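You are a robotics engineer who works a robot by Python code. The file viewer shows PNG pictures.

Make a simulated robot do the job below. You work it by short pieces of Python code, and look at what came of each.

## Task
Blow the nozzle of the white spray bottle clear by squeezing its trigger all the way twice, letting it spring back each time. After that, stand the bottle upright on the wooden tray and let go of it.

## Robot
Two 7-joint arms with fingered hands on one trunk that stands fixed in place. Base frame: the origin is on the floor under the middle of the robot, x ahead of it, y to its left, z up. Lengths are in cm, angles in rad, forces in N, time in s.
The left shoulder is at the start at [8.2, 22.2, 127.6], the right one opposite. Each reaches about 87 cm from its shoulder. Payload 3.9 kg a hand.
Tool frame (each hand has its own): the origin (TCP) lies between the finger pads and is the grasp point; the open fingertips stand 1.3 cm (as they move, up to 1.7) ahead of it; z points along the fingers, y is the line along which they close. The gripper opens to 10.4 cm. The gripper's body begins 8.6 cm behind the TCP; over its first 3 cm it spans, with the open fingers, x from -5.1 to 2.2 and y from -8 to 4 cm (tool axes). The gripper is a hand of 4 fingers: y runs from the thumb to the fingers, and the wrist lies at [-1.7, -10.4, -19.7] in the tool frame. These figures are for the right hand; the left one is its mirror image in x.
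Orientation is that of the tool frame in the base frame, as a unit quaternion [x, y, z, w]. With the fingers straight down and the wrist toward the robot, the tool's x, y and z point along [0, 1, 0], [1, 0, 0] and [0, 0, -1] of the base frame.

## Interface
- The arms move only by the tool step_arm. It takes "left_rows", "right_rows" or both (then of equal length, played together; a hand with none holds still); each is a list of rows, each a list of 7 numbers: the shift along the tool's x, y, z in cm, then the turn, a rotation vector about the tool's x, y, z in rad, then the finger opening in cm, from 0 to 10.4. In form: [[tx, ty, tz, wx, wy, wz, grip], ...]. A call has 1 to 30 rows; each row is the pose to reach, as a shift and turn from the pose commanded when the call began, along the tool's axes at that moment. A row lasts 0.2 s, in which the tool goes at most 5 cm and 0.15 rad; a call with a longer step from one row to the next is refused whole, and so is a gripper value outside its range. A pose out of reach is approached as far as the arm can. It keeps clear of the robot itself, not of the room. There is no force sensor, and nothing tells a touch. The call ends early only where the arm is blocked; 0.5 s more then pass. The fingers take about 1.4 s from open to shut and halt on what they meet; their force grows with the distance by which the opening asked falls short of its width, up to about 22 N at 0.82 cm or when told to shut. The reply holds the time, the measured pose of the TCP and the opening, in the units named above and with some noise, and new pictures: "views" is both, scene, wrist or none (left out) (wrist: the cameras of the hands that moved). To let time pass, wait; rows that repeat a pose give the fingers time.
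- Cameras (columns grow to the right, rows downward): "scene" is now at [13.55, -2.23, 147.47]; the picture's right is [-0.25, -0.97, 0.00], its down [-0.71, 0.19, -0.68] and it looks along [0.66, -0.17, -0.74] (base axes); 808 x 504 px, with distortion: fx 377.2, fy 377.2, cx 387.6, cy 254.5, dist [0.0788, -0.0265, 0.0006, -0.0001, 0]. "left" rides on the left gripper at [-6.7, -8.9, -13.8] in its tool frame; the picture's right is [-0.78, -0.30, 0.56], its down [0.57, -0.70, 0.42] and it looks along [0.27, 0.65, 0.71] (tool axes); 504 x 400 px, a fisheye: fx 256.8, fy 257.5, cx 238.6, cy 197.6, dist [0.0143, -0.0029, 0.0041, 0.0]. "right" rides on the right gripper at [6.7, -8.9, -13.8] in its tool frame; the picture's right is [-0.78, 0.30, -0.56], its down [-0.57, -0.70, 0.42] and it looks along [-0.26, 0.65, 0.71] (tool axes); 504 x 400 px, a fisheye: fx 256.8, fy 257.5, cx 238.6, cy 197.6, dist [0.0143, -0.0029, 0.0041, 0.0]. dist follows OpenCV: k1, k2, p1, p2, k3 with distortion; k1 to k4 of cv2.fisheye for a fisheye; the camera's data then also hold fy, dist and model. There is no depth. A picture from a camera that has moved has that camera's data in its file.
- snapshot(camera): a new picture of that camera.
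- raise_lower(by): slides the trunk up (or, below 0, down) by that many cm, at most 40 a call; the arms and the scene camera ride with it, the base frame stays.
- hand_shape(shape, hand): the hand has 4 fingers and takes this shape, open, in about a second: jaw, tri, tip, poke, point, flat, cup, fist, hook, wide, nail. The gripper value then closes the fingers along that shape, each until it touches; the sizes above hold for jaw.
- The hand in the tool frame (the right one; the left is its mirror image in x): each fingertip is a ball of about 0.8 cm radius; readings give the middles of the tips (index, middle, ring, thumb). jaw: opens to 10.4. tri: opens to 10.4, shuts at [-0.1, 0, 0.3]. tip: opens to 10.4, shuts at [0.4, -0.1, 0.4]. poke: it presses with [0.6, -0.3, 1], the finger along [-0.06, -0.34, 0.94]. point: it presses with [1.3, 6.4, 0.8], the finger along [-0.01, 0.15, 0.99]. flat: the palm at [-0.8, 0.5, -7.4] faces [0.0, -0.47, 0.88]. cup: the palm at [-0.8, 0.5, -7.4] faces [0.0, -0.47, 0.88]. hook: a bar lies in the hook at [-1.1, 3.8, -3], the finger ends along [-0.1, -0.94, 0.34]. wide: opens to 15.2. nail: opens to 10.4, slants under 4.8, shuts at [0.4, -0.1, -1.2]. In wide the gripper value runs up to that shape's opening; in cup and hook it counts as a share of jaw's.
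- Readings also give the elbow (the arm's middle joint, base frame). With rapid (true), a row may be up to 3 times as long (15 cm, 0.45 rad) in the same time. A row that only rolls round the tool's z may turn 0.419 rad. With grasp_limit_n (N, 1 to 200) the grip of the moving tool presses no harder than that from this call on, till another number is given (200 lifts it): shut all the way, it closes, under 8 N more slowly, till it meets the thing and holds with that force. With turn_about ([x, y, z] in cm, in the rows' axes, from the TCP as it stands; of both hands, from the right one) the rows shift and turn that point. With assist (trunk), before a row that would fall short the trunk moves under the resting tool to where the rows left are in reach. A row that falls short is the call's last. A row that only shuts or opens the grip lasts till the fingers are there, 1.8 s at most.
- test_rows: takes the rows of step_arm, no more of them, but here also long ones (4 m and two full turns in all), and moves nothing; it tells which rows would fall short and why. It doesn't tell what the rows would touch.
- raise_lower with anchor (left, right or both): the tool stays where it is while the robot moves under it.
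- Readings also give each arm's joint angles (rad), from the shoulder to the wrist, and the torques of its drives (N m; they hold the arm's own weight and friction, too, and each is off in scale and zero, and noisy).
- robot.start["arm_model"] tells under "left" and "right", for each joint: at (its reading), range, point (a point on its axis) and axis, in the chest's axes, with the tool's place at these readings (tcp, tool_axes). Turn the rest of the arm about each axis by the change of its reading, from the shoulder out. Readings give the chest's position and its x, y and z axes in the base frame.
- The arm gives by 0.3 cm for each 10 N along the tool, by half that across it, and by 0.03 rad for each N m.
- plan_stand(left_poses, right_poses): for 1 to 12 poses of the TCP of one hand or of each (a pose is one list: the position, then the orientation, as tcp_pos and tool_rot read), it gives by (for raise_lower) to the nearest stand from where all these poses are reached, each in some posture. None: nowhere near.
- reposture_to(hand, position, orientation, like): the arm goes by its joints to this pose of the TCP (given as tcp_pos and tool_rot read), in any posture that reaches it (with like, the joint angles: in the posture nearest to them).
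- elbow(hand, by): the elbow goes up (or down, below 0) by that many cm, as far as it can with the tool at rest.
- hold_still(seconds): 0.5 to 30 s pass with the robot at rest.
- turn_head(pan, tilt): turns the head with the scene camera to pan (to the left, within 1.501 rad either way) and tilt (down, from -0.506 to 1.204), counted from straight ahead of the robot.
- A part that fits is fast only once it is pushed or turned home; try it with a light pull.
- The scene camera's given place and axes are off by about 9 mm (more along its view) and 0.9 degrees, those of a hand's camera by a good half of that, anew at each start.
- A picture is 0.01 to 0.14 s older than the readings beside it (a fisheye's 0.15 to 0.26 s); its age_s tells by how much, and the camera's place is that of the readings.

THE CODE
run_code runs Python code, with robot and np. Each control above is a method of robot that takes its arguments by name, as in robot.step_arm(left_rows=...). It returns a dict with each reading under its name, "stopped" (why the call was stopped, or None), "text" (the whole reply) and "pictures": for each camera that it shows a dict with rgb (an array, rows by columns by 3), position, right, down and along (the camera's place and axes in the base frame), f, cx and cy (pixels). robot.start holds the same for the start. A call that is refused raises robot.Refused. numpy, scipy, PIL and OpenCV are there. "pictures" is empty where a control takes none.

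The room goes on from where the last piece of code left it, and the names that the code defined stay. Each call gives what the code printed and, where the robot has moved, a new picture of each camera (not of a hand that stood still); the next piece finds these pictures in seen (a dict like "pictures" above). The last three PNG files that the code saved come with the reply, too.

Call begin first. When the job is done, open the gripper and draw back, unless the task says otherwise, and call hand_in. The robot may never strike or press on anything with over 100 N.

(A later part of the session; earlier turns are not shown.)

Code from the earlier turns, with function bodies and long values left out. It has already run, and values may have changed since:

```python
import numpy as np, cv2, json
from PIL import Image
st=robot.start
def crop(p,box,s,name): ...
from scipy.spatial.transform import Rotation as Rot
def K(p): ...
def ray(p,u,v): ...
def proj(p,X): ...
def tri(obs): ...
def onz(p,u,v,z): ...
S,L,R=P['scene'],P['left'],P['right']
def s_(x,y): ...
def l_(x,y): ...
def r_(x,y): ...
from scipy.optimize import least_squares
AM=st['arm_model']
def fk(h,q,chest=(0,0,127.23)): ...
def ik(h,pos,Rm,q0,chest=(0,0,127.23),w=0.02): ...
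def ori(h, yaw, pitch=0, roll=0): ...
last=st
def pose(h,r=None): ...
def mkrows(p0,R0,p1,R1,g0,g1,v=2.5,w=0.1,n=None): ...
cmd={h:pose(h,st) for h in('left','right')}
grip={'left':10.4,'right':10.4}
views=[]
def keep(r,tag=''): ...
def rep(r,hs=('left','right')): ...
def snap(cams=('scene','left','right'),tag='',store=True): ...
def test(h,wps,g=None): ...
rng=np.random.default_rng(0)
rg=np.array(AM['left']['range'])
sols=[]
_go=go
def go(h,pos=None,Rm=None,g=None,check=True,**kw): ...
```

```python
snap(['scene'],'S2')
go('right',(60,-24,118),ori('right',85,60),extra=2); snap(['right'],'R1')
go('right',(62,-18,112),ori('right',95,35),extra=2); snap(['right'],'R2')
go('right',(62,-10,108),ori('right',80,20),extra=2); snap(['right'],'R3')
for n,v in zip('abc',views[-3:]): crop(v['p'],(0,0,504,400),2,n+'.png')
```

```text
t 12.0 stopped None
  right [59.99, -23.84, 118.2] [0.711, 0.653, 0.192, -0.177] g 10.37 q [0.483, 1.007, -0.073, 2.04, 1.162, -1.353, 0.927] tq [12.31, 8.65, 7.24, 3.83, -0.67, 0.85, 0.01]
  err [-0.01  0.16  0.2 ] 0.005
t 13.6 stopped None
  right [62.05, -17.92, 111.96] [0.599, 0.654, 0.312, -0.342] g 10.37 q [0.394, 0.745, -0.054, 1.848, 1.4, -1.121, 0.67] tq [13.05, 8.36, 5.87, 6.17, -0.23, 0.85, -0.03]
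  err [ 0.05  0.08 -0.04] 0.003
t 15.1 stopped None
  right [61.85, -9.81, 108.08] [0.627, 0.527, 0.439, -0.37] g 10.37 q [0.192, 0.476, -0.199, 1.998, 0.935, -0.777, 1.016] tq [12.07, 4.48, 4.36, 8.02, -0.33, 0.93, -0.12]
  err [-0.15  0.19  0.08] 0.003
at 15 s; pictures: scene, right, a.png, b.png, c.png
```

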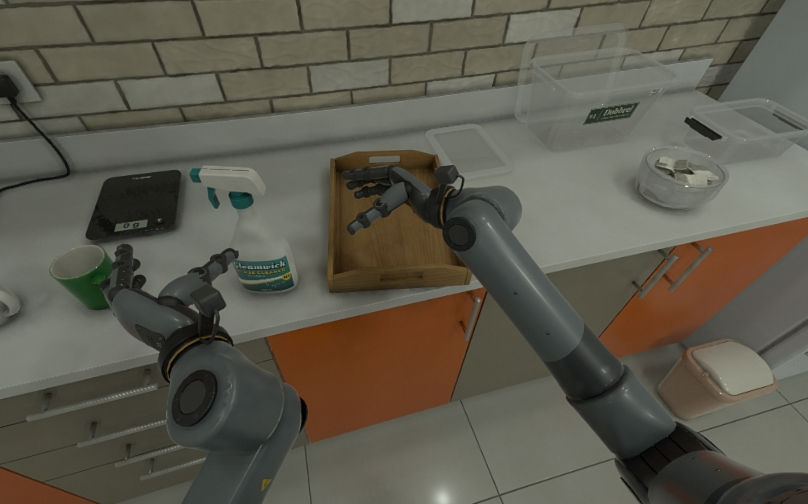

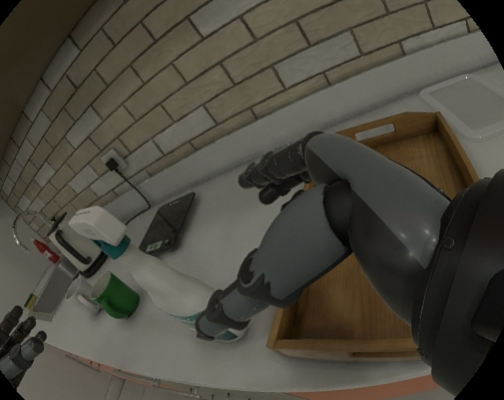

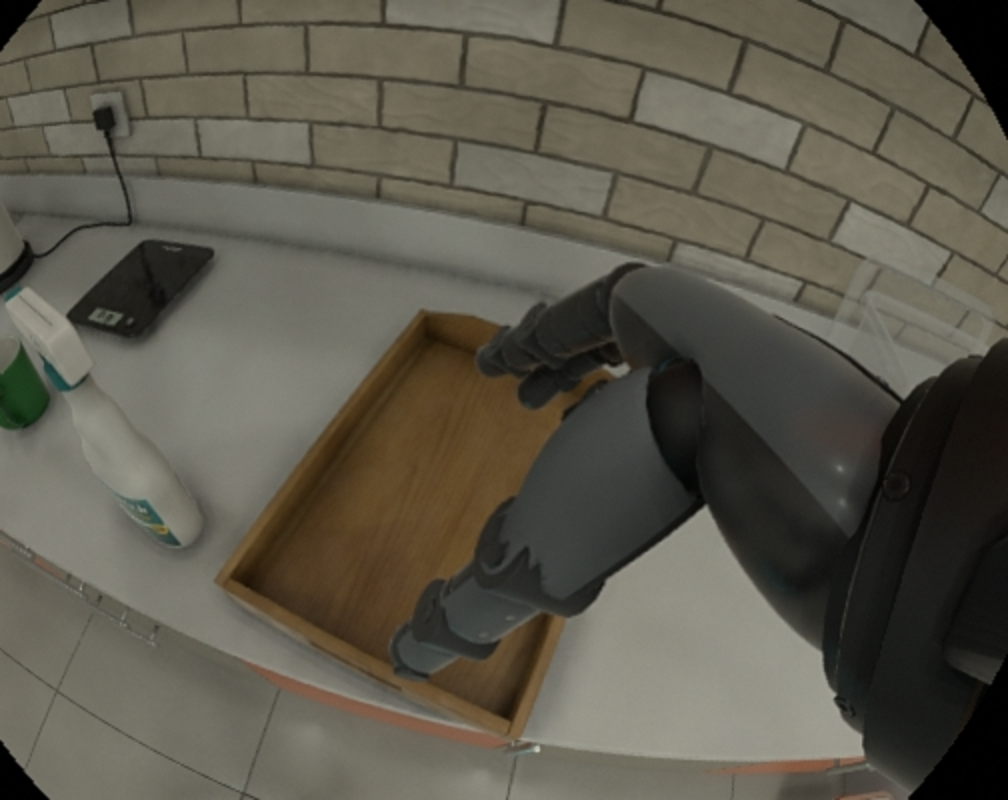

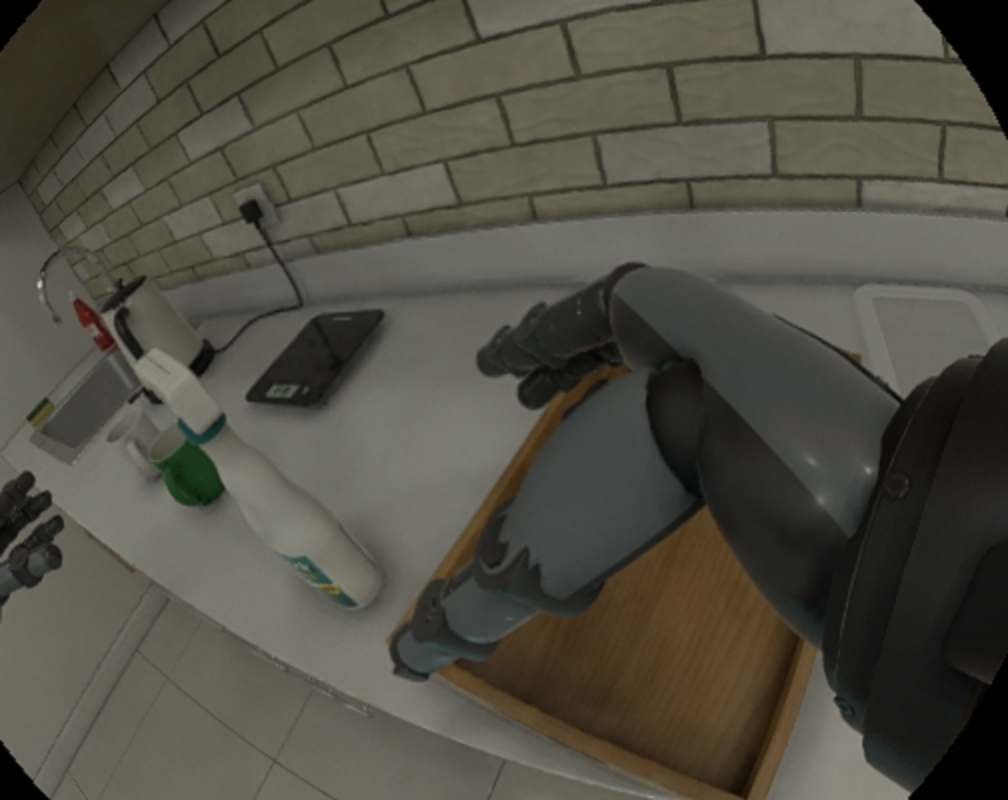

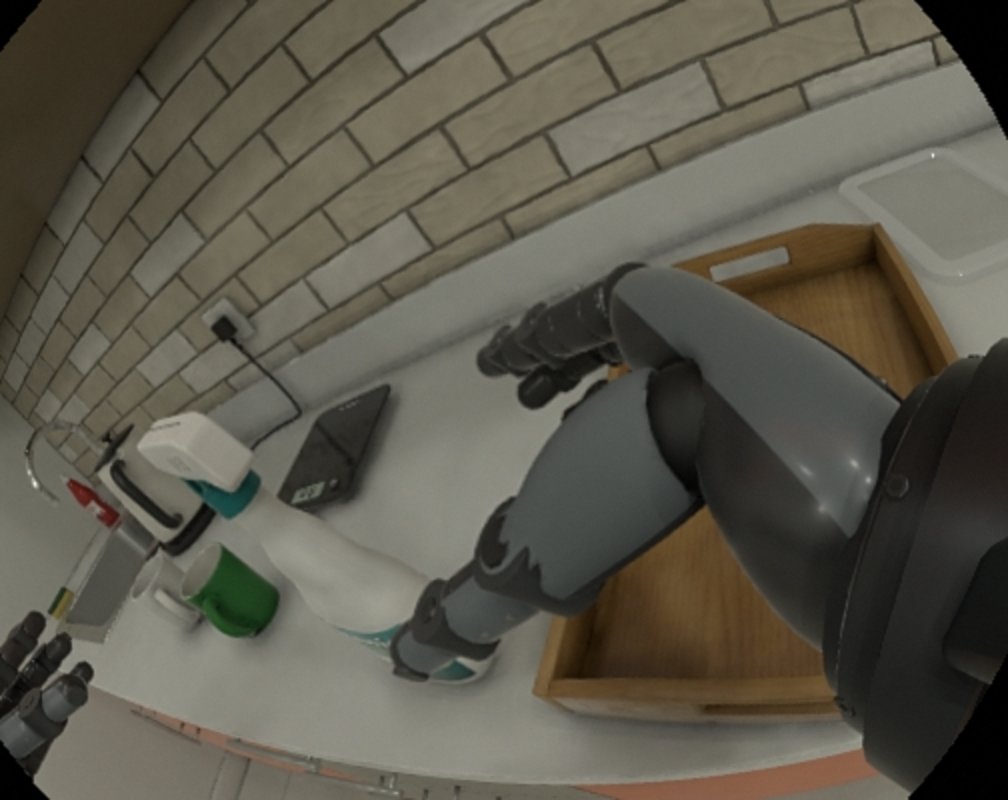

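```python
print([(i,v['cam'],v['tag']) for i,v in enumerate(views)])
V={(v['cam'],v['tag']):v for v in views}
print('plug',tri([(S,4,88),(V['left','L2']['p'],162,124),(V['left','L4']['p'],324,157),(V['left','L5']['p'],297,158),(V['right','R1']['p'],52,59),(V['right','R2']['p'],125,105),(V['right','R3']['p'],112,164)]))
def rect(p,O,U,W,nu,nw):
    a,b=np.meshgrid(np.arange(nu),np.arange(nw))
    X=np.array(O)+a[...,None]*np.array(U)+b[...,None]*np.array(W)
    X=X.reshape(-1,3)
    uv=proj(p,X).reshape(nw,nu,2).astype(np.float32)
    C=X-p['position'];cs=(C@p['along'])/np.linalg.norm(C,axis=1)
    uv[(cs<(0.3 if p['model']=='fisheye' else 0.58)).reshape(nw,nu)]=-100
    return cv2.remap(p['rgb'],uv[...,0],uv[...,1],cv2.INTER_CUBIC)
ims=[rect(v['p'],(115,70,140),(0,-.3,0),(0,0,-.3),450,170) for v in views]
while len(ims)%3: ims.append(ims[0]*0)
Image.fromarray(np.vstack([np.hstack(ims[i:i+3]) for i in range(0,len(ims),3)])).save('a.png')
```

```text
[(0, 'scene', 'start'), (1, 'right', 'start'), (2, 'left', 'start'), (3, 'left', 'L1'), (4, 'left', 'L2'), (5, 'left', 'L3'), (6, 'left', 'L4'), (7, 'left', 'L5'), (8, 'scene', 'S2'), (9, 'right', 'R1'), (10, 'right', 'R2'), (11, 'right', 'R3')]
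plug (array([112.37,  51.92, 110.27]), [2.07, 0.59, 0.83, 0.89, 0.48, 0.09, 0.19])
at 15 s; pictures: a.png
```

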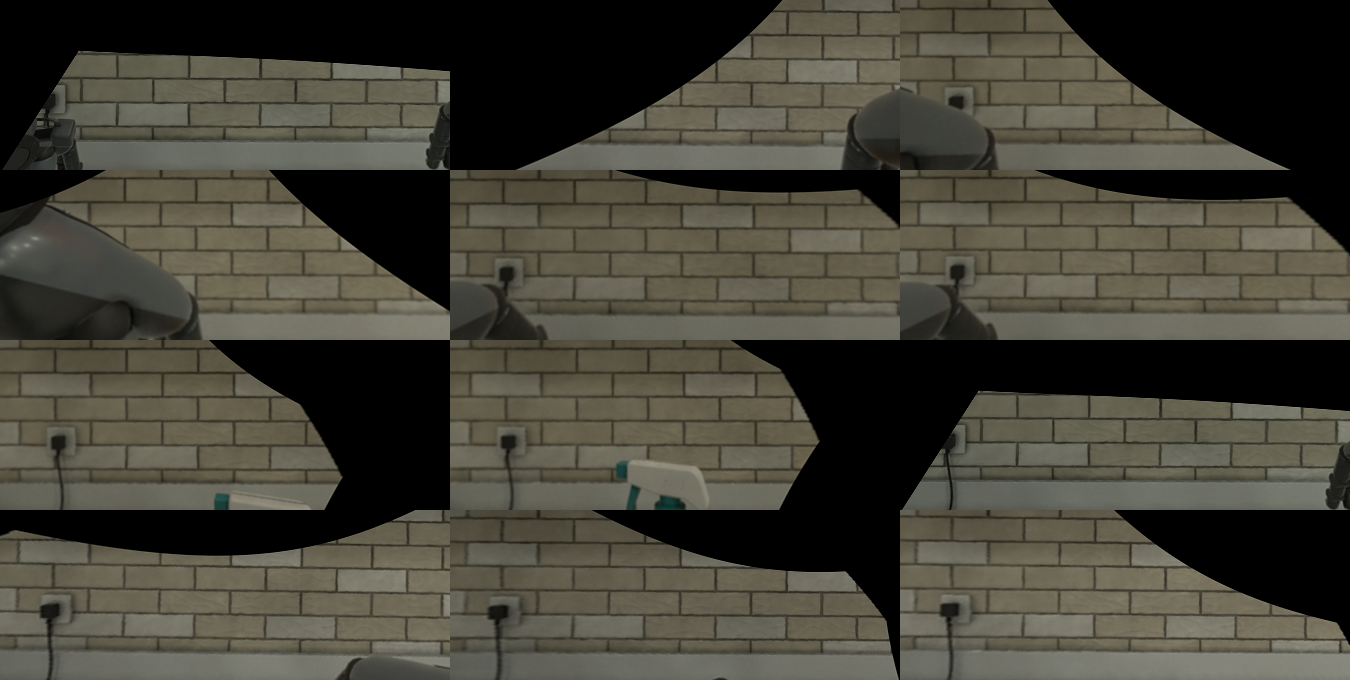

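```python
O=np.array((115,90,140.));U=np.array((0,-.3,0));W=np.array((0,0,-.3))
rs=[cv2.GaussianBlur(cv2.cvtColor(rect(v['p'],O,U,W,580,150),cv2.COLOR_RGB2GRAY).astype(np.float32),(0,0),1.0) for v in views]
tracks=[];used=[]
for ref in (4,9,7):
    g=rs[ref]
    gx=cv2.GaussianBlur(cv2.Sobel(g,cv2.CV_32F,2,0,ksize=5),(0,0),sigmaX=1,sigmaY=6)
    from scipy.ndimage import maximum_filter
    ys,xs=np.where((gx==maximum_filter(gx,(19,31)))&(gx>25))
    for x,y in zip(xs,ys):
        if x<32 or x>547 or y<28 or y>121 or abs(x-125)<35 and y>75: continue
        if any(abs(x-a)<15 and abs(y-b)<12 for a,b in used): continue
        T=g[y-17:y+18,x-17:x+18]
        if T.min()<20: continue
        tr=[]
        for i,h in enumerate(rs):
            Sx=h[y-27:y+28,x-31:x+32]
            m=cv2.matchTemplate(Sx,T,cv2.TM_CCOEFF_NORMED);_,mx,_,(a,b)=cv2.minMaxLoc(m)
            if mx<0.88 or a in(0,m.shape[1]-1) or b in (0,m.shape[0]-1): continue
            if Sx[b:b+35,a:a+35].min()<15: continue
            da=.5*(m[b,a-1]-m[b,a+1])/(m[b,a-1]-2*m[b,a]+m[b,a+1]);db=.5*(m[b-1,a]-m[b+1,a])/(m[b-1,a]-2*m[b,a]+m[b+1,a])
            uv=proj(views[i]['p'],O+U*(x+a+da-14)+W*(y+b+db-10))[0]
            tr.append((i,*uv))
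        if len(tr)>=3: tracks.append(tr);used.append((x,y))
print(len(tracks),np.bincount([o[0] for t in tracks for o in t]))
def sheet(items,name,s=5,cols=2):
    from PIL import ImageDraw
    tiles=[]
    for p,(x0,y0),(w,h) in items:
        im=Image.fromarray(p['rgb']).crop((x0,y0,x0+w,y0+h)).resize((w*s,h*s),Image.BICUBIC);tiles.append(np.array(im))
    while len(tiles)%cols: tiles.append(tiles[0]*0)
    Image.fromarray(np.vstack([np.hstack(tiles[i:i+cols]) for i in range(0,len(tiles),cols)])).save(name)
for i in (3,4,5,6,7,9,10,11): print(i,proj(views[i]['p'],(64.5,9,112)))
sheet([(views[i]['p'],tuple((proj(views[i]['p'],(64.5,9,112))[0]-55).astype(int)),(110,110)) for i in (3,5,6,7)],'a.png')
print([tuple((proj(views[i]['p'],(64.5,9,112))[0]-55).astype(int)) for i in (3,5,6,7)])
```

```text
23 [ 9  7  7  8 22 20 14 16  9 20 18 17]
3 [[247.72 133.58]]
4 [[339.34 172.11]]
5 [[368.03 178.63]]
6 [[368.31 354.34]]
7 [[330.62 286.3 ]]
9 [[ 17.04 175.03]]
10 [[ 82.38 201.44]]
11 [[ 89.99 240.95]]
[(np.int64(192), np.int64(78)), (np.int64(313), np.int64(123)), (np.int64(313), np.int64(299)), (np.int64(275), np.int64(231))]
at 15 s; pictures: a.png
```

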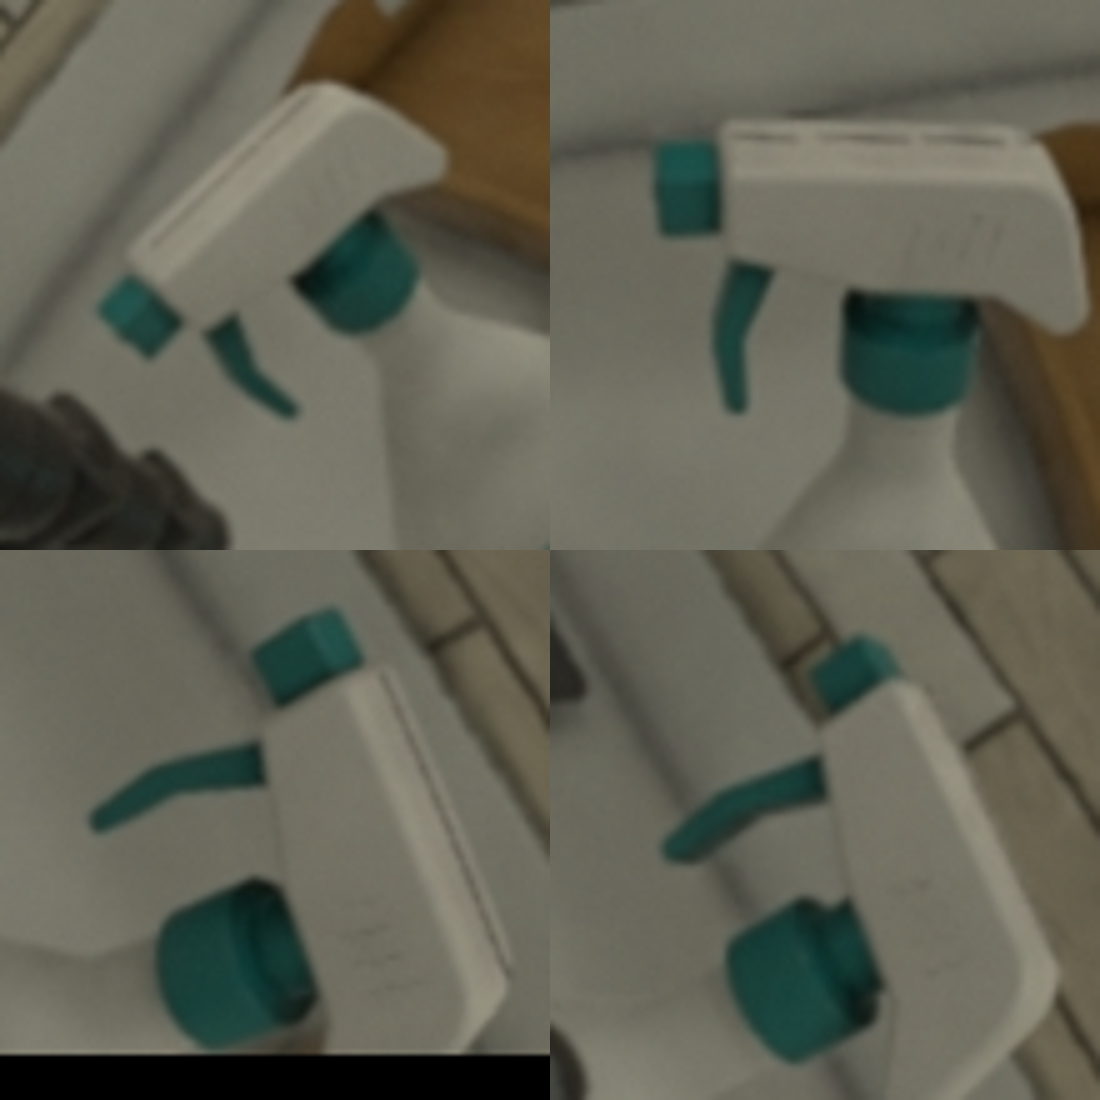

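```python
def t3(x,y): return (3,192+x/5-.5,78+y/5-.5)
def t5(x,y): return (5,313+(x-550)/5-.5,123+y/5-.5)
def t6(x,y): return (6,313+x/5-.5,299+(y-550)/5-.5)
def t7(x,y): return (7,275+(x-550)/5-.5,231+(y-550)/5-.5)
def s0(x,y): return (0,170+x/6-.5,140+y/6-.5)
def l0(x,y): return (2,270+x/6-.5,60+y/6-.5)
def r0(x,y): return (1,x/6-.5,y/6-.5)
def h2(i,x,y): return (i,x/2-.5,y/2-.5)
named={
'noz_bot_near':[s0(140,252),l0(200,446),t3(150,358),t5(662,236),t6(253,657),t7(810,680)],
'noz_top_near':[s0(118,207),l0(165,388),t3(115,330),t5(655,183),t6(310,620),t7(853,643)],
'noz_top_far':[s0(135,170),l0(140,340),t3(98,310),t5(657,143),t6(335,606)],
'seam_front':[s0(188,171),l0(232,296),t3(150,250),t5(733,136),t6(382,674)],
'seam_rear':[s0(474,183),l0(618,126),r0(186,226),t3(311,95),t6(512,978)],
'trig_tip':[s0(283,402),l0(375,575),t3(292,413),t5(736,408),t6(96,825),t7(675,853)],
'trig_top_front':[s0(224,283),l0(297,442),t3(205,335),t5(733,260),t6(260,741),t7(820,755)],
'tray_nl':[(0,310+89/5-.5,130+745/5-.5),(1,30+47/4-.5,80+397/4-.5),h2(9,216,581),h2(11,533,692)],
'tray_fl':[(0,310+106/5-.5,130+143/5-.5),(1,30+563/4-.5,80+78/4-.5),(2,330+90/5-.5,302/5-.5),h2(9,421,309),h2(7,693,759)],
'tray_fr':[(0,310+636/5-.5,130+124/5-.5),(1,30+848/4-.5,80+360/4-.5),(2,330+510/5-.5,98/5-.5),h2(11,879,223)],
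'tray_nr':[(0,310+812/5-.5,130+706/5-.5),(1,30+462/4-.5,80+818/4-.5),h2(9,519,738)],
'lab_br':[s0(745,868),r0(180,946),h2(9,182,545),h2(10,357,604)],
'lab_tr':[s0(695,692),r0(164,782),h2(9,147,499),h2(10,306,556)],
}
def corr(p,c):
    B=np.stack([p['right'],p['down'],p['along']],1)
    u,_,vt=np.linalg.svd(B);B=u@vt
    B2=B@Rot.from_rotvec(c[3:6]).as_matrix()
    q=dict(p);q['position']=p['position']+B@c[:3];q['right'],q['down'],q['along']=B2.T
    return q
cams=['scene','left','right']
def BA(alltr,nw):
    X0=np.array([tri([(views[i]['p'],u,v) for i,u,v in t])[0] for t in alltr])
    nv=len(views)
    byv={i:[(k,u,v) for k,t in enumerate(alltr) for j,u,v in t if j==i] for i in range(nv)}
    def f(x):
        C=x[:18].reshape(3,6);D=x[18:18+6*nv].reshape(nv,6);X=x[19+6*nv:].reshape(-1,3);res=[]
        for i,ob in byv.items():
            if not ob: continue
            q=corr(views[i]['p'],C[cams.index(views[i]['cam'])]+D[i]);ob=np.array(ob)
            res.append(((proj(q,X[ob[:,0].astype(int)])-ob[:,1:])/0.5).ravel())
        res.append((C/np.array([[.6]*3+[.011]*3,[.35]*3+[.006]*3,[.35]*3+[.006]*3])).ravel())
        res.append((D/np.array([.06]*3+[.0015]*3)).ravel())
        res.append((X[:nw,0]-x[18+6*nv])/0.2)
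        return np.concatenate(res)
    s=least_squares(f,np.r_[np.zeros(18+6*nv),115,X0.ravel()],loss='soft_l1',x_scale='jac',max_nfev=25)
    return s.x[:18].reshape(3,6),s.x[19+6*nv:].reshape(-1,3),s
C,X,s=BA(tracks+list(named.values()),len(tracks))
print(np.sqrt(np.mean(s.fun**2)),'wall',X[:len(tracks),0].mean());print(C[:,:3],np.degrees(C[:,3:]))
PT=dict(zip(named,X[len(tracks):]))
def cp(p,cam): return corr(p,C[cams.index(cam)])
for k,x in PT.items(): print(k,x,[round(float(np.linalg.norm(proj(cp(views[i]['p'],views[i]['cam']),x)[0]-(u,v))),1) for i,u,v in named[k]])
```

```text
0.674540419283604 wall 115.06058993923475
[[-0.09 -0.8  -0.09]
 [ 0.12 -0.1   0.49]
 [-0.04  0.37 -0.33]] [[-0.5   1.12  0.22]
 [ 0.18 -0.12 -0.28]
 [ 0.23  0.62 -0.28]]
noz_bot_near [ 65.94  12.55 112.99] [0.6, 0.8, 0.6, 1.3, 0.4, 1.2]
noz_top_near [ 66.03  12.58 114.31] [0.6, 0.8, 0.8, 1.0, 0.2, 0.4]
noz_top_far [ 67.14  12.3  114.49] [0.2, 1.0, 0.6, 2.0, 1.1]
seam_front [ 66.01  10.85 115.03] [0.1, 0.8, 3.3, 1.7, 0.8]
seam_rear [ 64.66   4.49 114.58] [0.1, 1.5, 0.4, 1.4, 0.2]
trig_tip [ 65.61  11.01 108.07] [0.9, 0.9, 0.3, 1.2, 1.1, 2.3]
trig_top_front [ 65.61  11.07 112.26] [1.4, 2.5, 0.5, 1.6, 0.2, 2.2]
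tray_nl [59.74 -3.9  92.16] [0.3, 1.2, 1.1, 0.2]
tray_fl [ 98.47 -11.19  92.33] [0.3, 0.1, 0.3, 1.3, 0.9]
tray_fr [ 92.92 -38.03  92.72] [0.3, 0.8, 0.2, 0.3]
tray_nr [ 54.49 -30.97  92.24] [0.2, 4.3, 0.3]
lab_br [62.36  2.53 89.4 ] [0.1, 0.3, 0.8, 0.3]
lab_tr [62.47  2.57 97.78] [0.1, 0.2, 1.3, 1.0]
at 15 s; pictures: none, as the robot has not moved
```

```python
from PIL import ImageDraw
hd=np.radians(78);nB=np.array([np.cos(hd),np.sin(hd),0]);mB=np.array([np.sin(hd),-np.cos(hd),0]) # mB: away from robot
OB=np.array([65.03,6.25,0])
def side(p,z0=117,z1=100,a0=9,a1=-7,s=32,off=0,O=None,n=None,grid=True):
    O=OB if O is None else O; n=nB if n is None else n; m=np.cross(n,[0,0,1])
    im=Image.fromarray(rect(p,O+n*a0+m*off+[0,0,z0],-n/s,np.array([0,0,-1/s]),int((a0-a1)*s),int((z0-z1)*s)))
    im=Image.fromarray(np.clip(np.array(im)*1.5,0,255).astype(np.uint8))
    d=ImageDraw.Draw(im)
    if grid:
        for a in range(int(a1),int(a0)+1):
            d.text(((a0-a)*s+2,2),str(a),fill=(255,255,0))
            for z in range(int(z1),int(z0)+1):
                x,y=(a0-a)*s,(z0-z)*s;d.ellipse((x-1,y-1,x+1,y+1),fill=(255,0,0))
        for z in range(int(z1),int(z0)): d.text((2,(z0-z)*s-5),str(z),fill=(255,255,0))
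    return np.array(im)
def CV(i): return cp(views[i]['p'],views[i]['cam'])
ims=[side(CV(i)) for i in (5,6,7,0)]
Image.fromarray(np.vstack([np.hstack(ims[:2]),np.hstack(ims[2:])])).save('a.png')
ims=[side(CV(i),z0=117,z1=84,s=24,a0=9,a1=-8) for i in (4,5,7)]
Image.fromarray(np.hstack(ims)).save('b.png')
ims=[side(CV(i),z0=117,z1=84,s=24,a0=7,a1=-7,n=-mB) for i in (1,9,10,11)]
Image.fromarray(np.hstack(ims)).save('c.png')
for i in (4,5,6,7,1,9,10,11): print(i,(CV(i)['position']-OB)@np.stack([nB,mB,[0,0,1]],1))
for k,x in PT.items(): print(k,(x-OB)@np.stack([nB,mB,[0,0,1]],1))
```

```text
4 [  3.32 -28.29 130.68]
5 [  6.41 -23.79 128.65]
6 [  4.51 -24.31 124.9 ]
7 [ -3.77 -26.29 120.94]
1 [-33.34 -15.03 136.87]
9 [-32.9   -7.82 133.27]
10 [-34.19  -4.77 125.3 ]
11 [-27.5   -8.72 118.9 ]
noz_bot_near [  6.35  -0.42 112.99]
noz_top_near [  6.4   -0.34 114.31]
noz_top_far [  6.35   0.8  114.49]
seam_front [  4.71   0.01 115.03]
seam_rear [ -1.8    0.01 114.58]
trig_tip [  4.78  -0.42 108.07]
trig_top_front [  4.83  -0.44 112.26]
tray_nl [-11.03  -3.06  92.16]
tray_fl [-10.11  36.33  92.33]
tray_fr [-37.52  36.49  92.72]
tray_nr [-38.6   -2.57  92.24]
lab_br [-4.2  -1.84 89.4 ]
lab_tr [-4.13 -1.73 97.78]
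at 15 s; pictures: a.png, b.png, c.png
```

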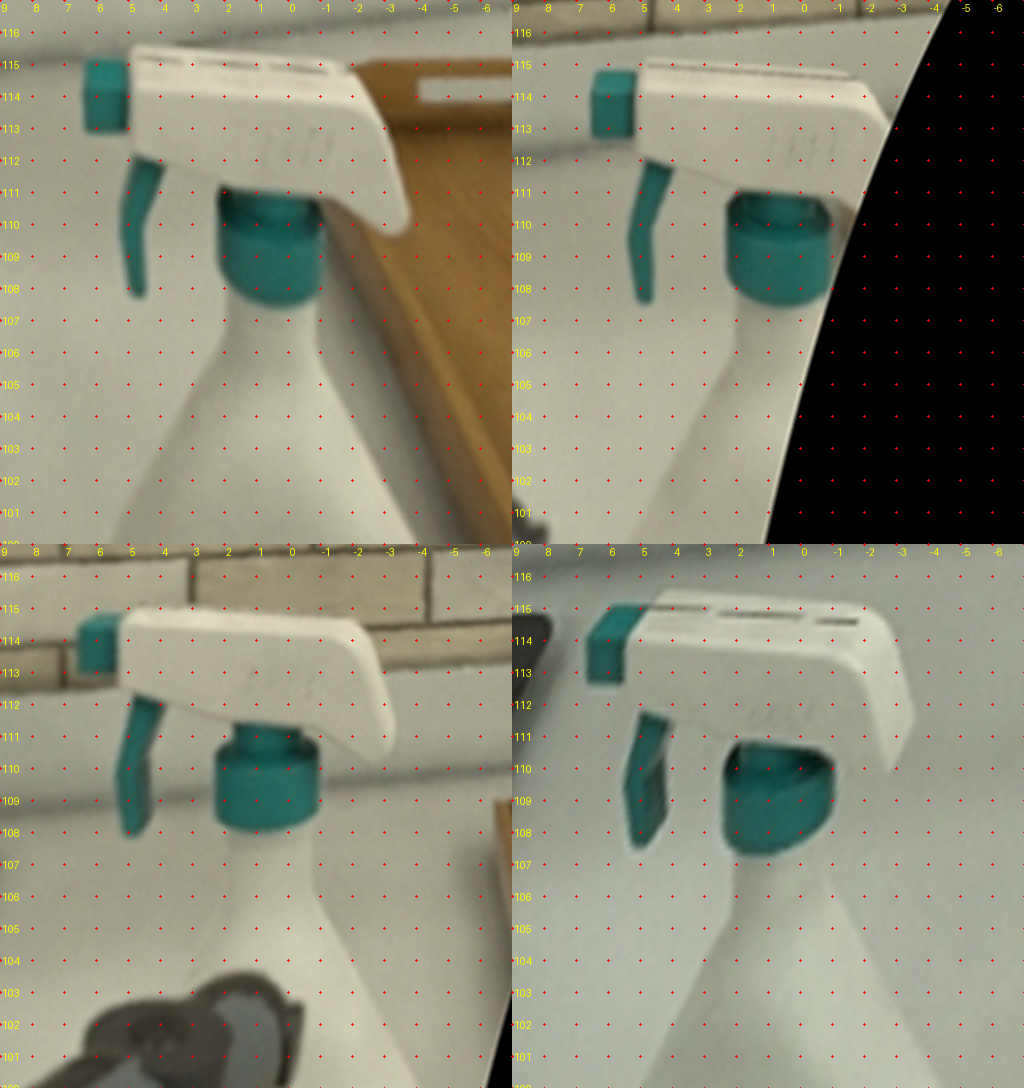

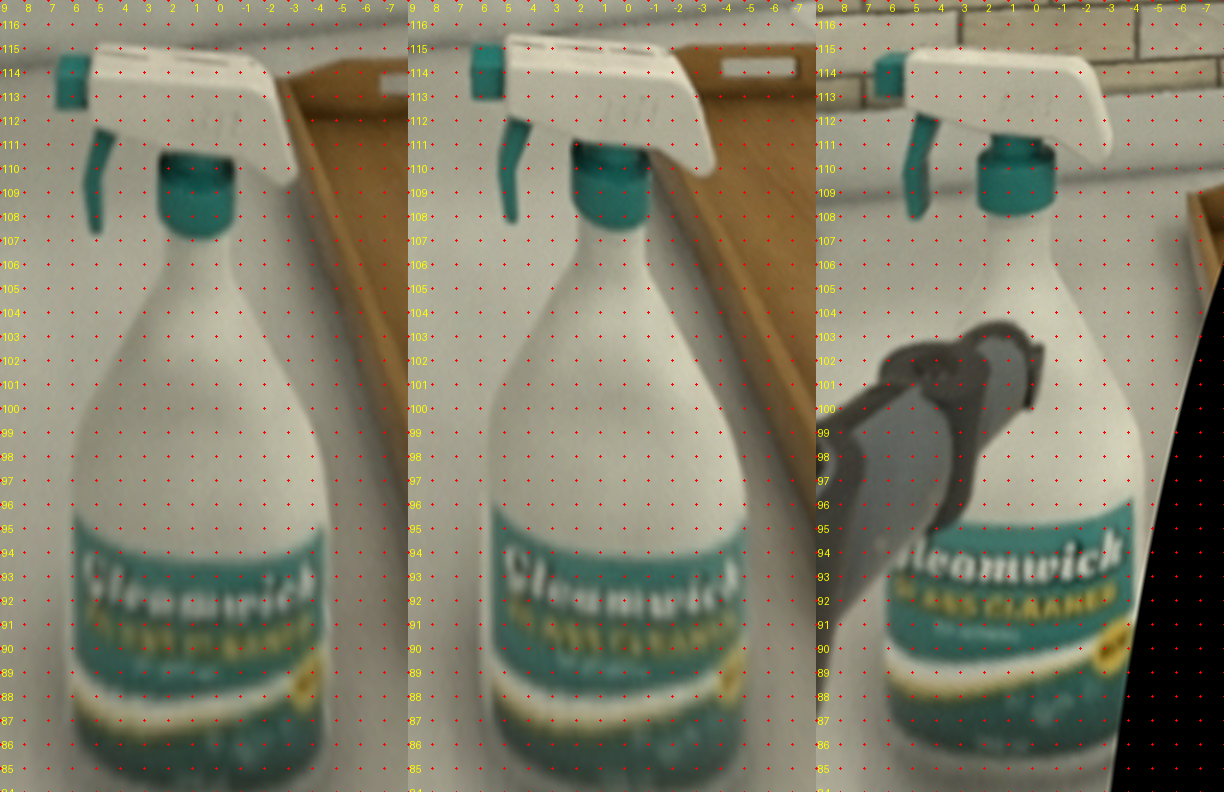

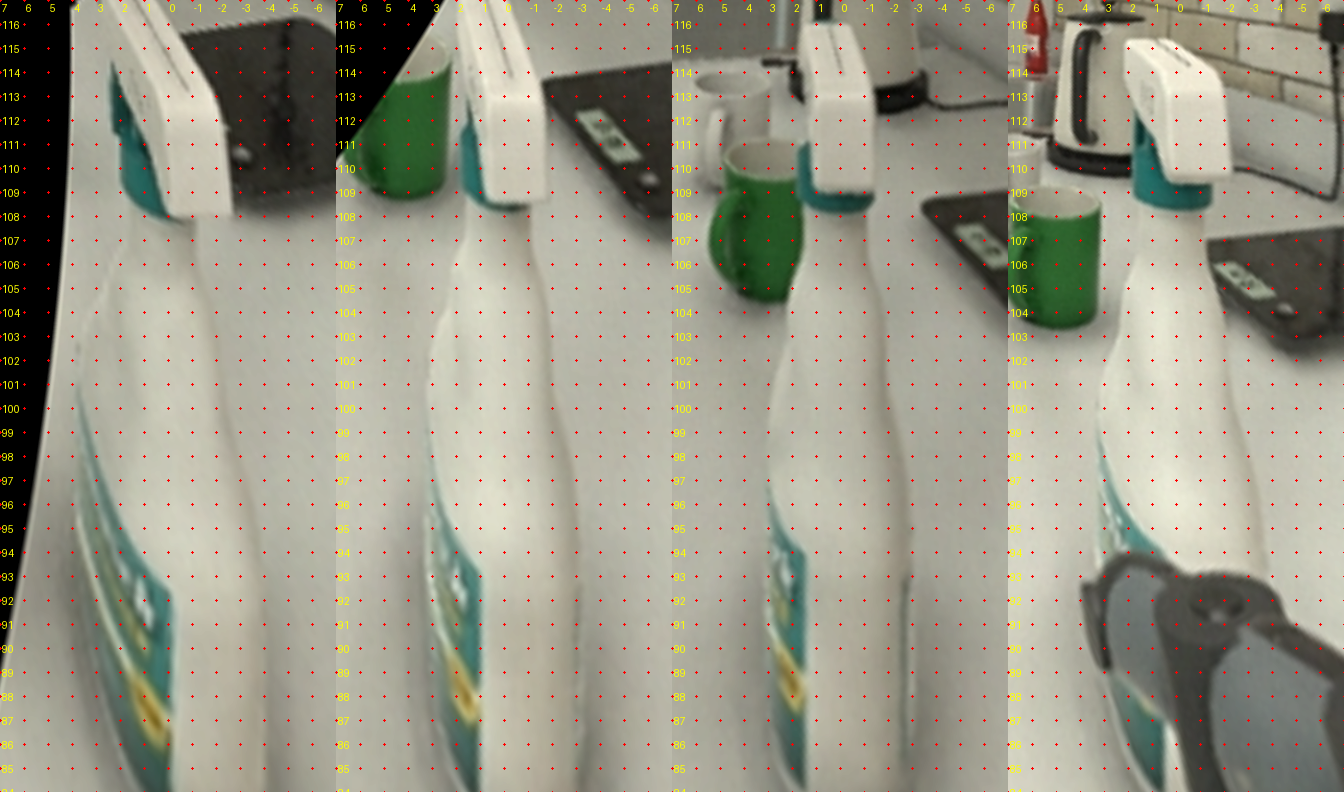

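```python
r=robot.turn_head(pan=0.12,tilt=0.72);last=r
r=robot.hand_shape(shape='tri',hand='left');last=r;print(r['left_fingertips'],r['left_grip_width'])
its=[];its2=[]
for g in (10.4,8.5,6.5,4.5):
    r=go('left',g=g,n=1,extra=2,quiet=True);print(g,r['left_grip_width'],r['left_fingertips'])
    o=snap(['scene','left'],store=False)
    c=proj(cp(o['scene'],'scene'),cmd['left'][0])[0].astype(int)
    its.append((o['scene'],(c[0]-70,c[1]-35),(140,140)))
    its2.append((o['left'],(90,110),(250,250)))
    print(proj(cp(o['scene'],'scene'),pose('left')[0]+np.array(r['left_fingertips'])@pose('left')[1].T)-(c[0]-70,c[1]-35))
sheet(its,'a.png',s=4);sheet(its2,'b.png',s=2)
r=go('left',g=10.4,n=1,extra=2,quiet=True)
```

```text
[[-1.19, 5.91, 0.3], [1.1, 6.03, 0.38], [3.02, -0.72, -5.11], [0.03, -5.92, 0.08]] 10.38
10.4 10.38 [[-1.19, 5.91, 0.3], [1.1, 6.03, 0.38], [3.02, -0.73, -5.42], [0.03, -5.92, 0.08]]
[[ 34.02  19.68]
 [ 34.78  32.45]
 [ 58.8   78.03]
 [110.75  46.01]]
8.5 8.55 [[-1.16, 4.99, 0.38], [1.09, 5.03, 0.38], [3.02, -0.73, -5.42], [0.09, -5.24, 0.24]]
[[ 40.13  20.94]
 [ 40.94  33.88]
 [ 58.8   78.03]
 [106.55  44.63]]
6.5 6.57 [[-0.94, 3.95, 0.4], [1.1, 3.99, 0.35], [3.02, -0.73, -5.42], [0.0, -3.99, 0.23]]
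[[46.89 23.72]
 [47.31 35.61]
 [58.8  78.03]
 [98.17 42.13]]
4.5 4.4 [[-1.03, 3.07, 0.5], [1.15, 3.08, 0.46], [3.02, -0.73, -5.42], [0.03, -3.05, 0.36]]
[[52.81 24.16]
 [53.37 36.87]
 [58.8  78.03]
 [92.29 40.31]]
at 24 s; pictures: scene, a.png, b.png
```

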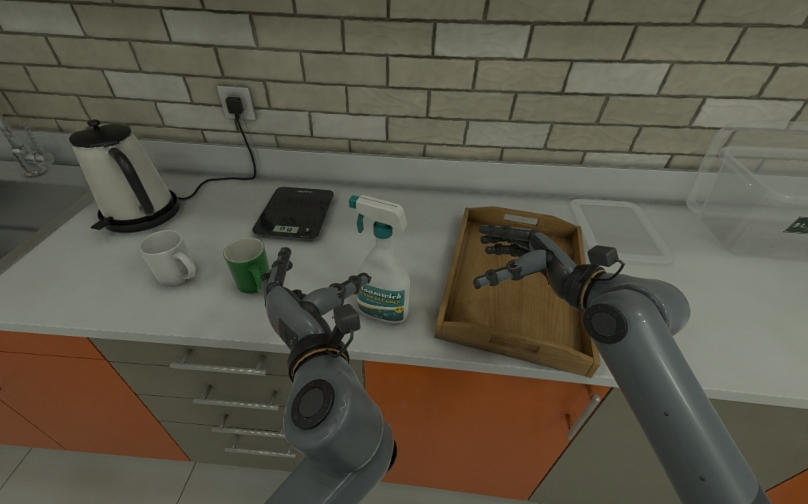

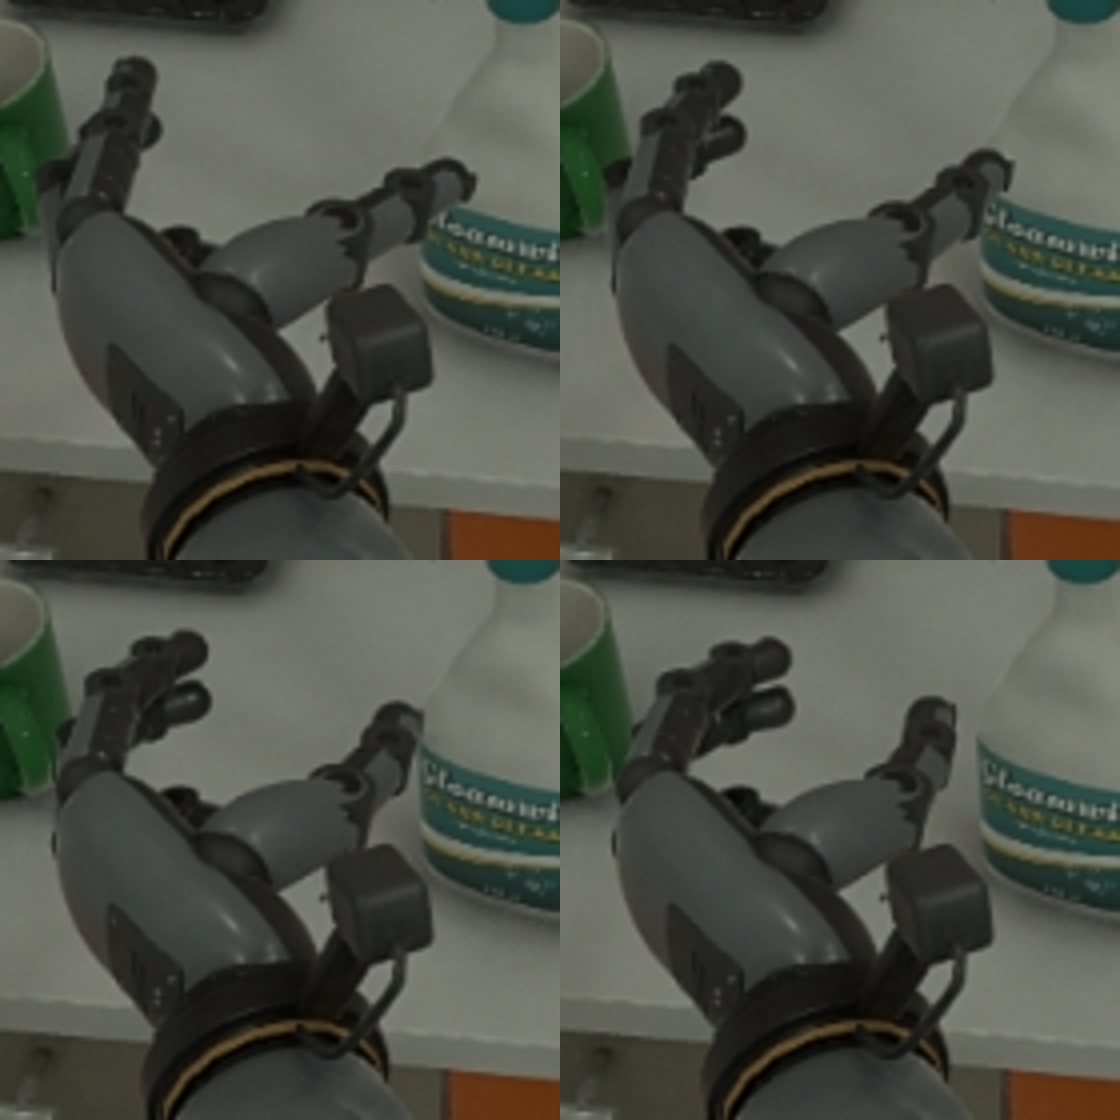

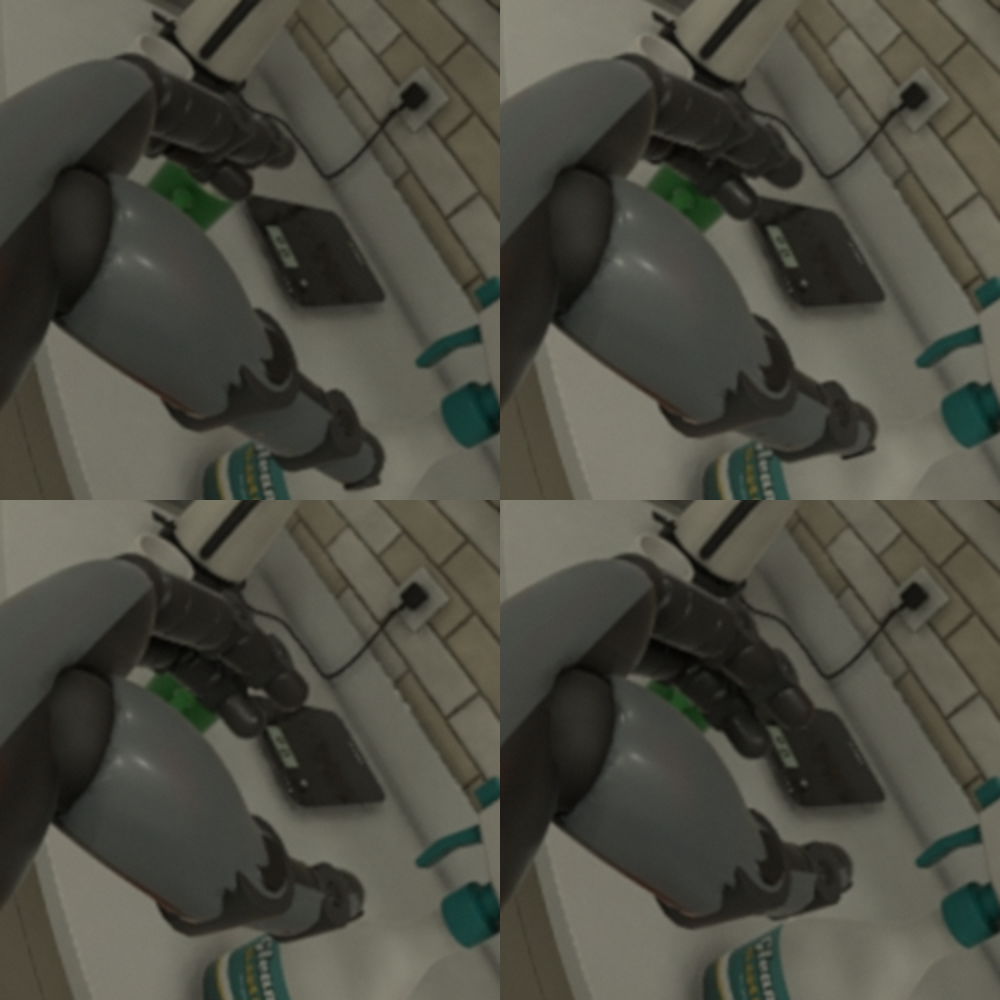

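```python
def toolview(p,pos,Rm,x=0,s=40,y0=8,y1=-8,z0=3,z1=-9):
    im=rect(p,pos+Rm@np.array([x,y0,z0]),-Rm[:,1]/s,-Rm[:,2]/s,int((y0-y1)*s),int((z0-z1)*s))
    im=Image.fromarray(np.clip(im*1.9,0,255).astype(np.uint8));d=ImageDraw.Draw(im)
    for a in range(y1,y0+1):
        d.text(((y0-a)*s+2,2),str(a),fill=(255,255,0))
        for z in range(z1,z0+1):
            X_,Y_=(y0-a)*s,(z0-z)*s;d.ellipse((X_-1,Y_-1,X_+1,Y_+1),fill=(255,0,0))
    for z in range(z1,z0): d.text((2,(z0-z)*s-5),str(z),fill=(255,255,0))
    return np.array(im)
ims=[toolview(cp(i[0],'scene'),*pose('left')) for i in its]
Image.fromarray(np.vstack([np.hstack(ims[:2]),np.hstack(ims[2:])])).save('a.png')
for roll in (-20,20):
    Rm=ori('left',-12,5,roll);print(roll,'y axis',Rm[:,1])
    print(test('left',[((54,10,110.6),Rm),((65,7.3,110.6),Rm)]))
```

```text
-20 y axis [ 0.17  0.93 -0.34]
every row is in reach
left fingertips at the last pose, as now bent (base frame): [[66.5, 13.0, 109.7], [66.3, 12.3, 107.5], [59.2, 6.7, 108.5], [64.1, 1.6, 112.6]]
20 y axis [0.22 0.91 0.34]
every row is in reach
left fingertips at the last pose, as now bent (base frame): [[66.7, 12.1, 113.7], [66.8, 13.0, 111.5], [59.6, 8.7, 108.0], [63.8, 1.7, 108.5]]
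at 24 s; pictures: scene, a.png
```

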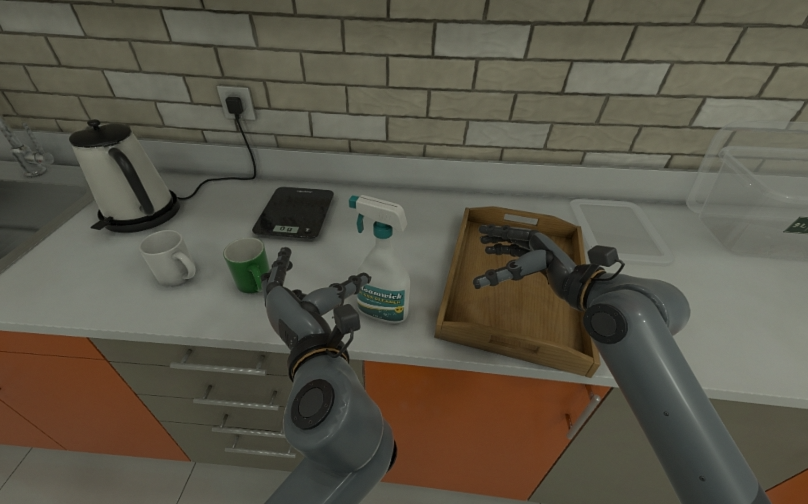

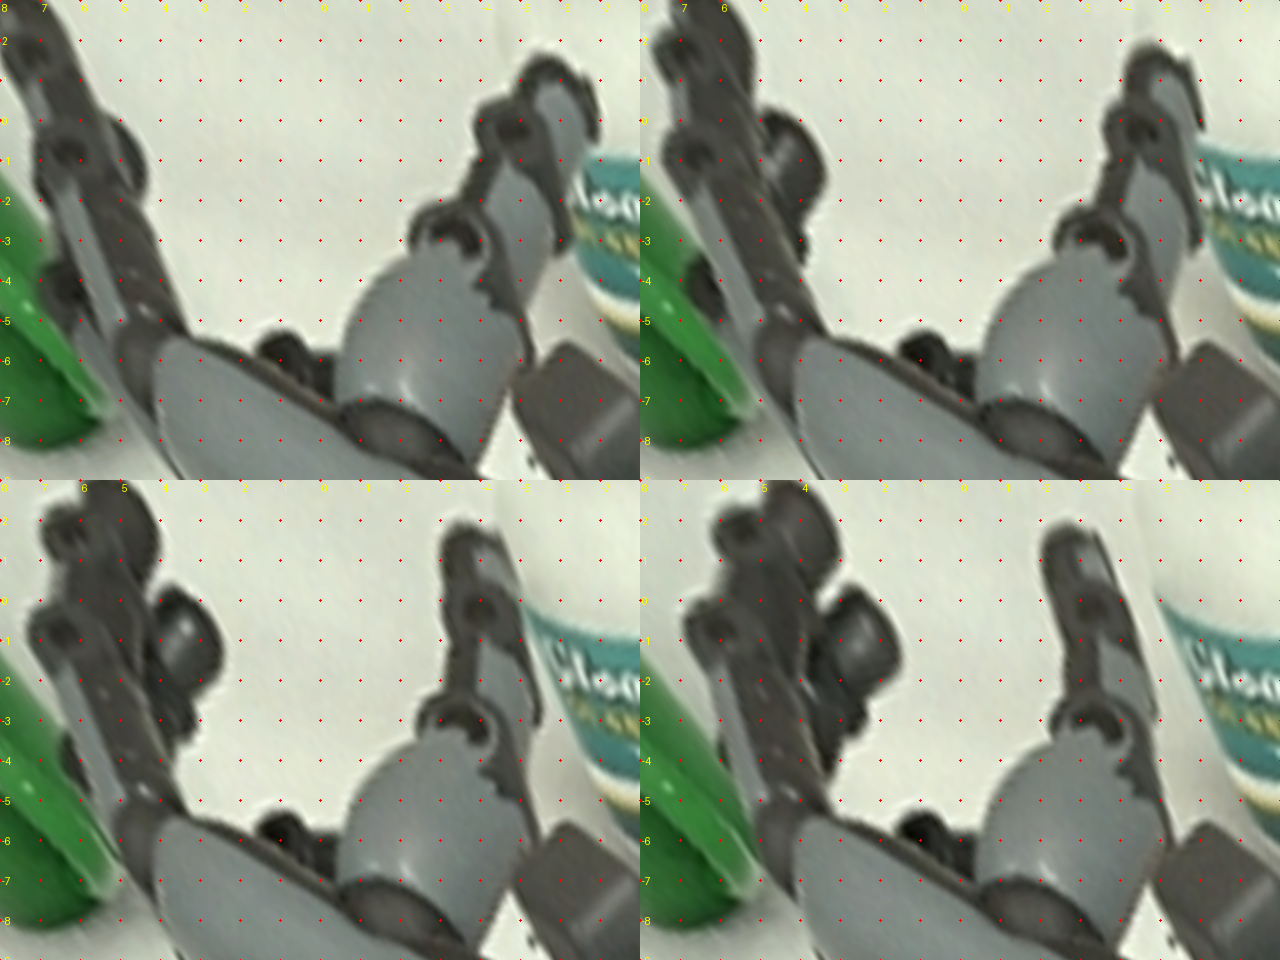

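```python
def B(a,m,z): return OB+a*nB+m*mB+np.array([0,0,z])
def toB(X): return (np.array(X)-OB)@np.stack([nB,mB,[0,0,1]],1)
def tips(h,r=None):
    r=r or last;p,Rm=pose(h,r);return p+np.array(r[h+'_fingertips'])@Rm.T
Rg=ori('right',78,20);Pg=B(0.6,-0.15,96.5)
go('right',Pg-9*Rg[:,2],Rg,v=2,extra=2)
print(toB(tips('right')))
o=snap(['scene','right'],'R4')
crop(o['scene'],(320,170,560,370),4,'a.png');crop(o['right'],(0,0,504,400),2,'b.png')
```

```text
t 26.4 stopped None
  right [63.2, -1.37, 99.48] [0.635, 0.516, 0.445, -0.363] g 10.37 q [0.197, 0.248, -0.375, 1.777, 0.674, -0.592, 1.0] tq [11.34, -0.07, 2.44, 9.54, -0.56, 0.92, -0.01]
  err [-0.05  0.03 -0.1 ] 0.005
[[ -7.06   5.65 100.55]
 [ -7.81   5.79  98.31]
 [ -9.02   5.72  96.14]
 [ -7.76  -6.23  99.44]]
at 26 s; pictures: scene, right, a.png, b.png
```

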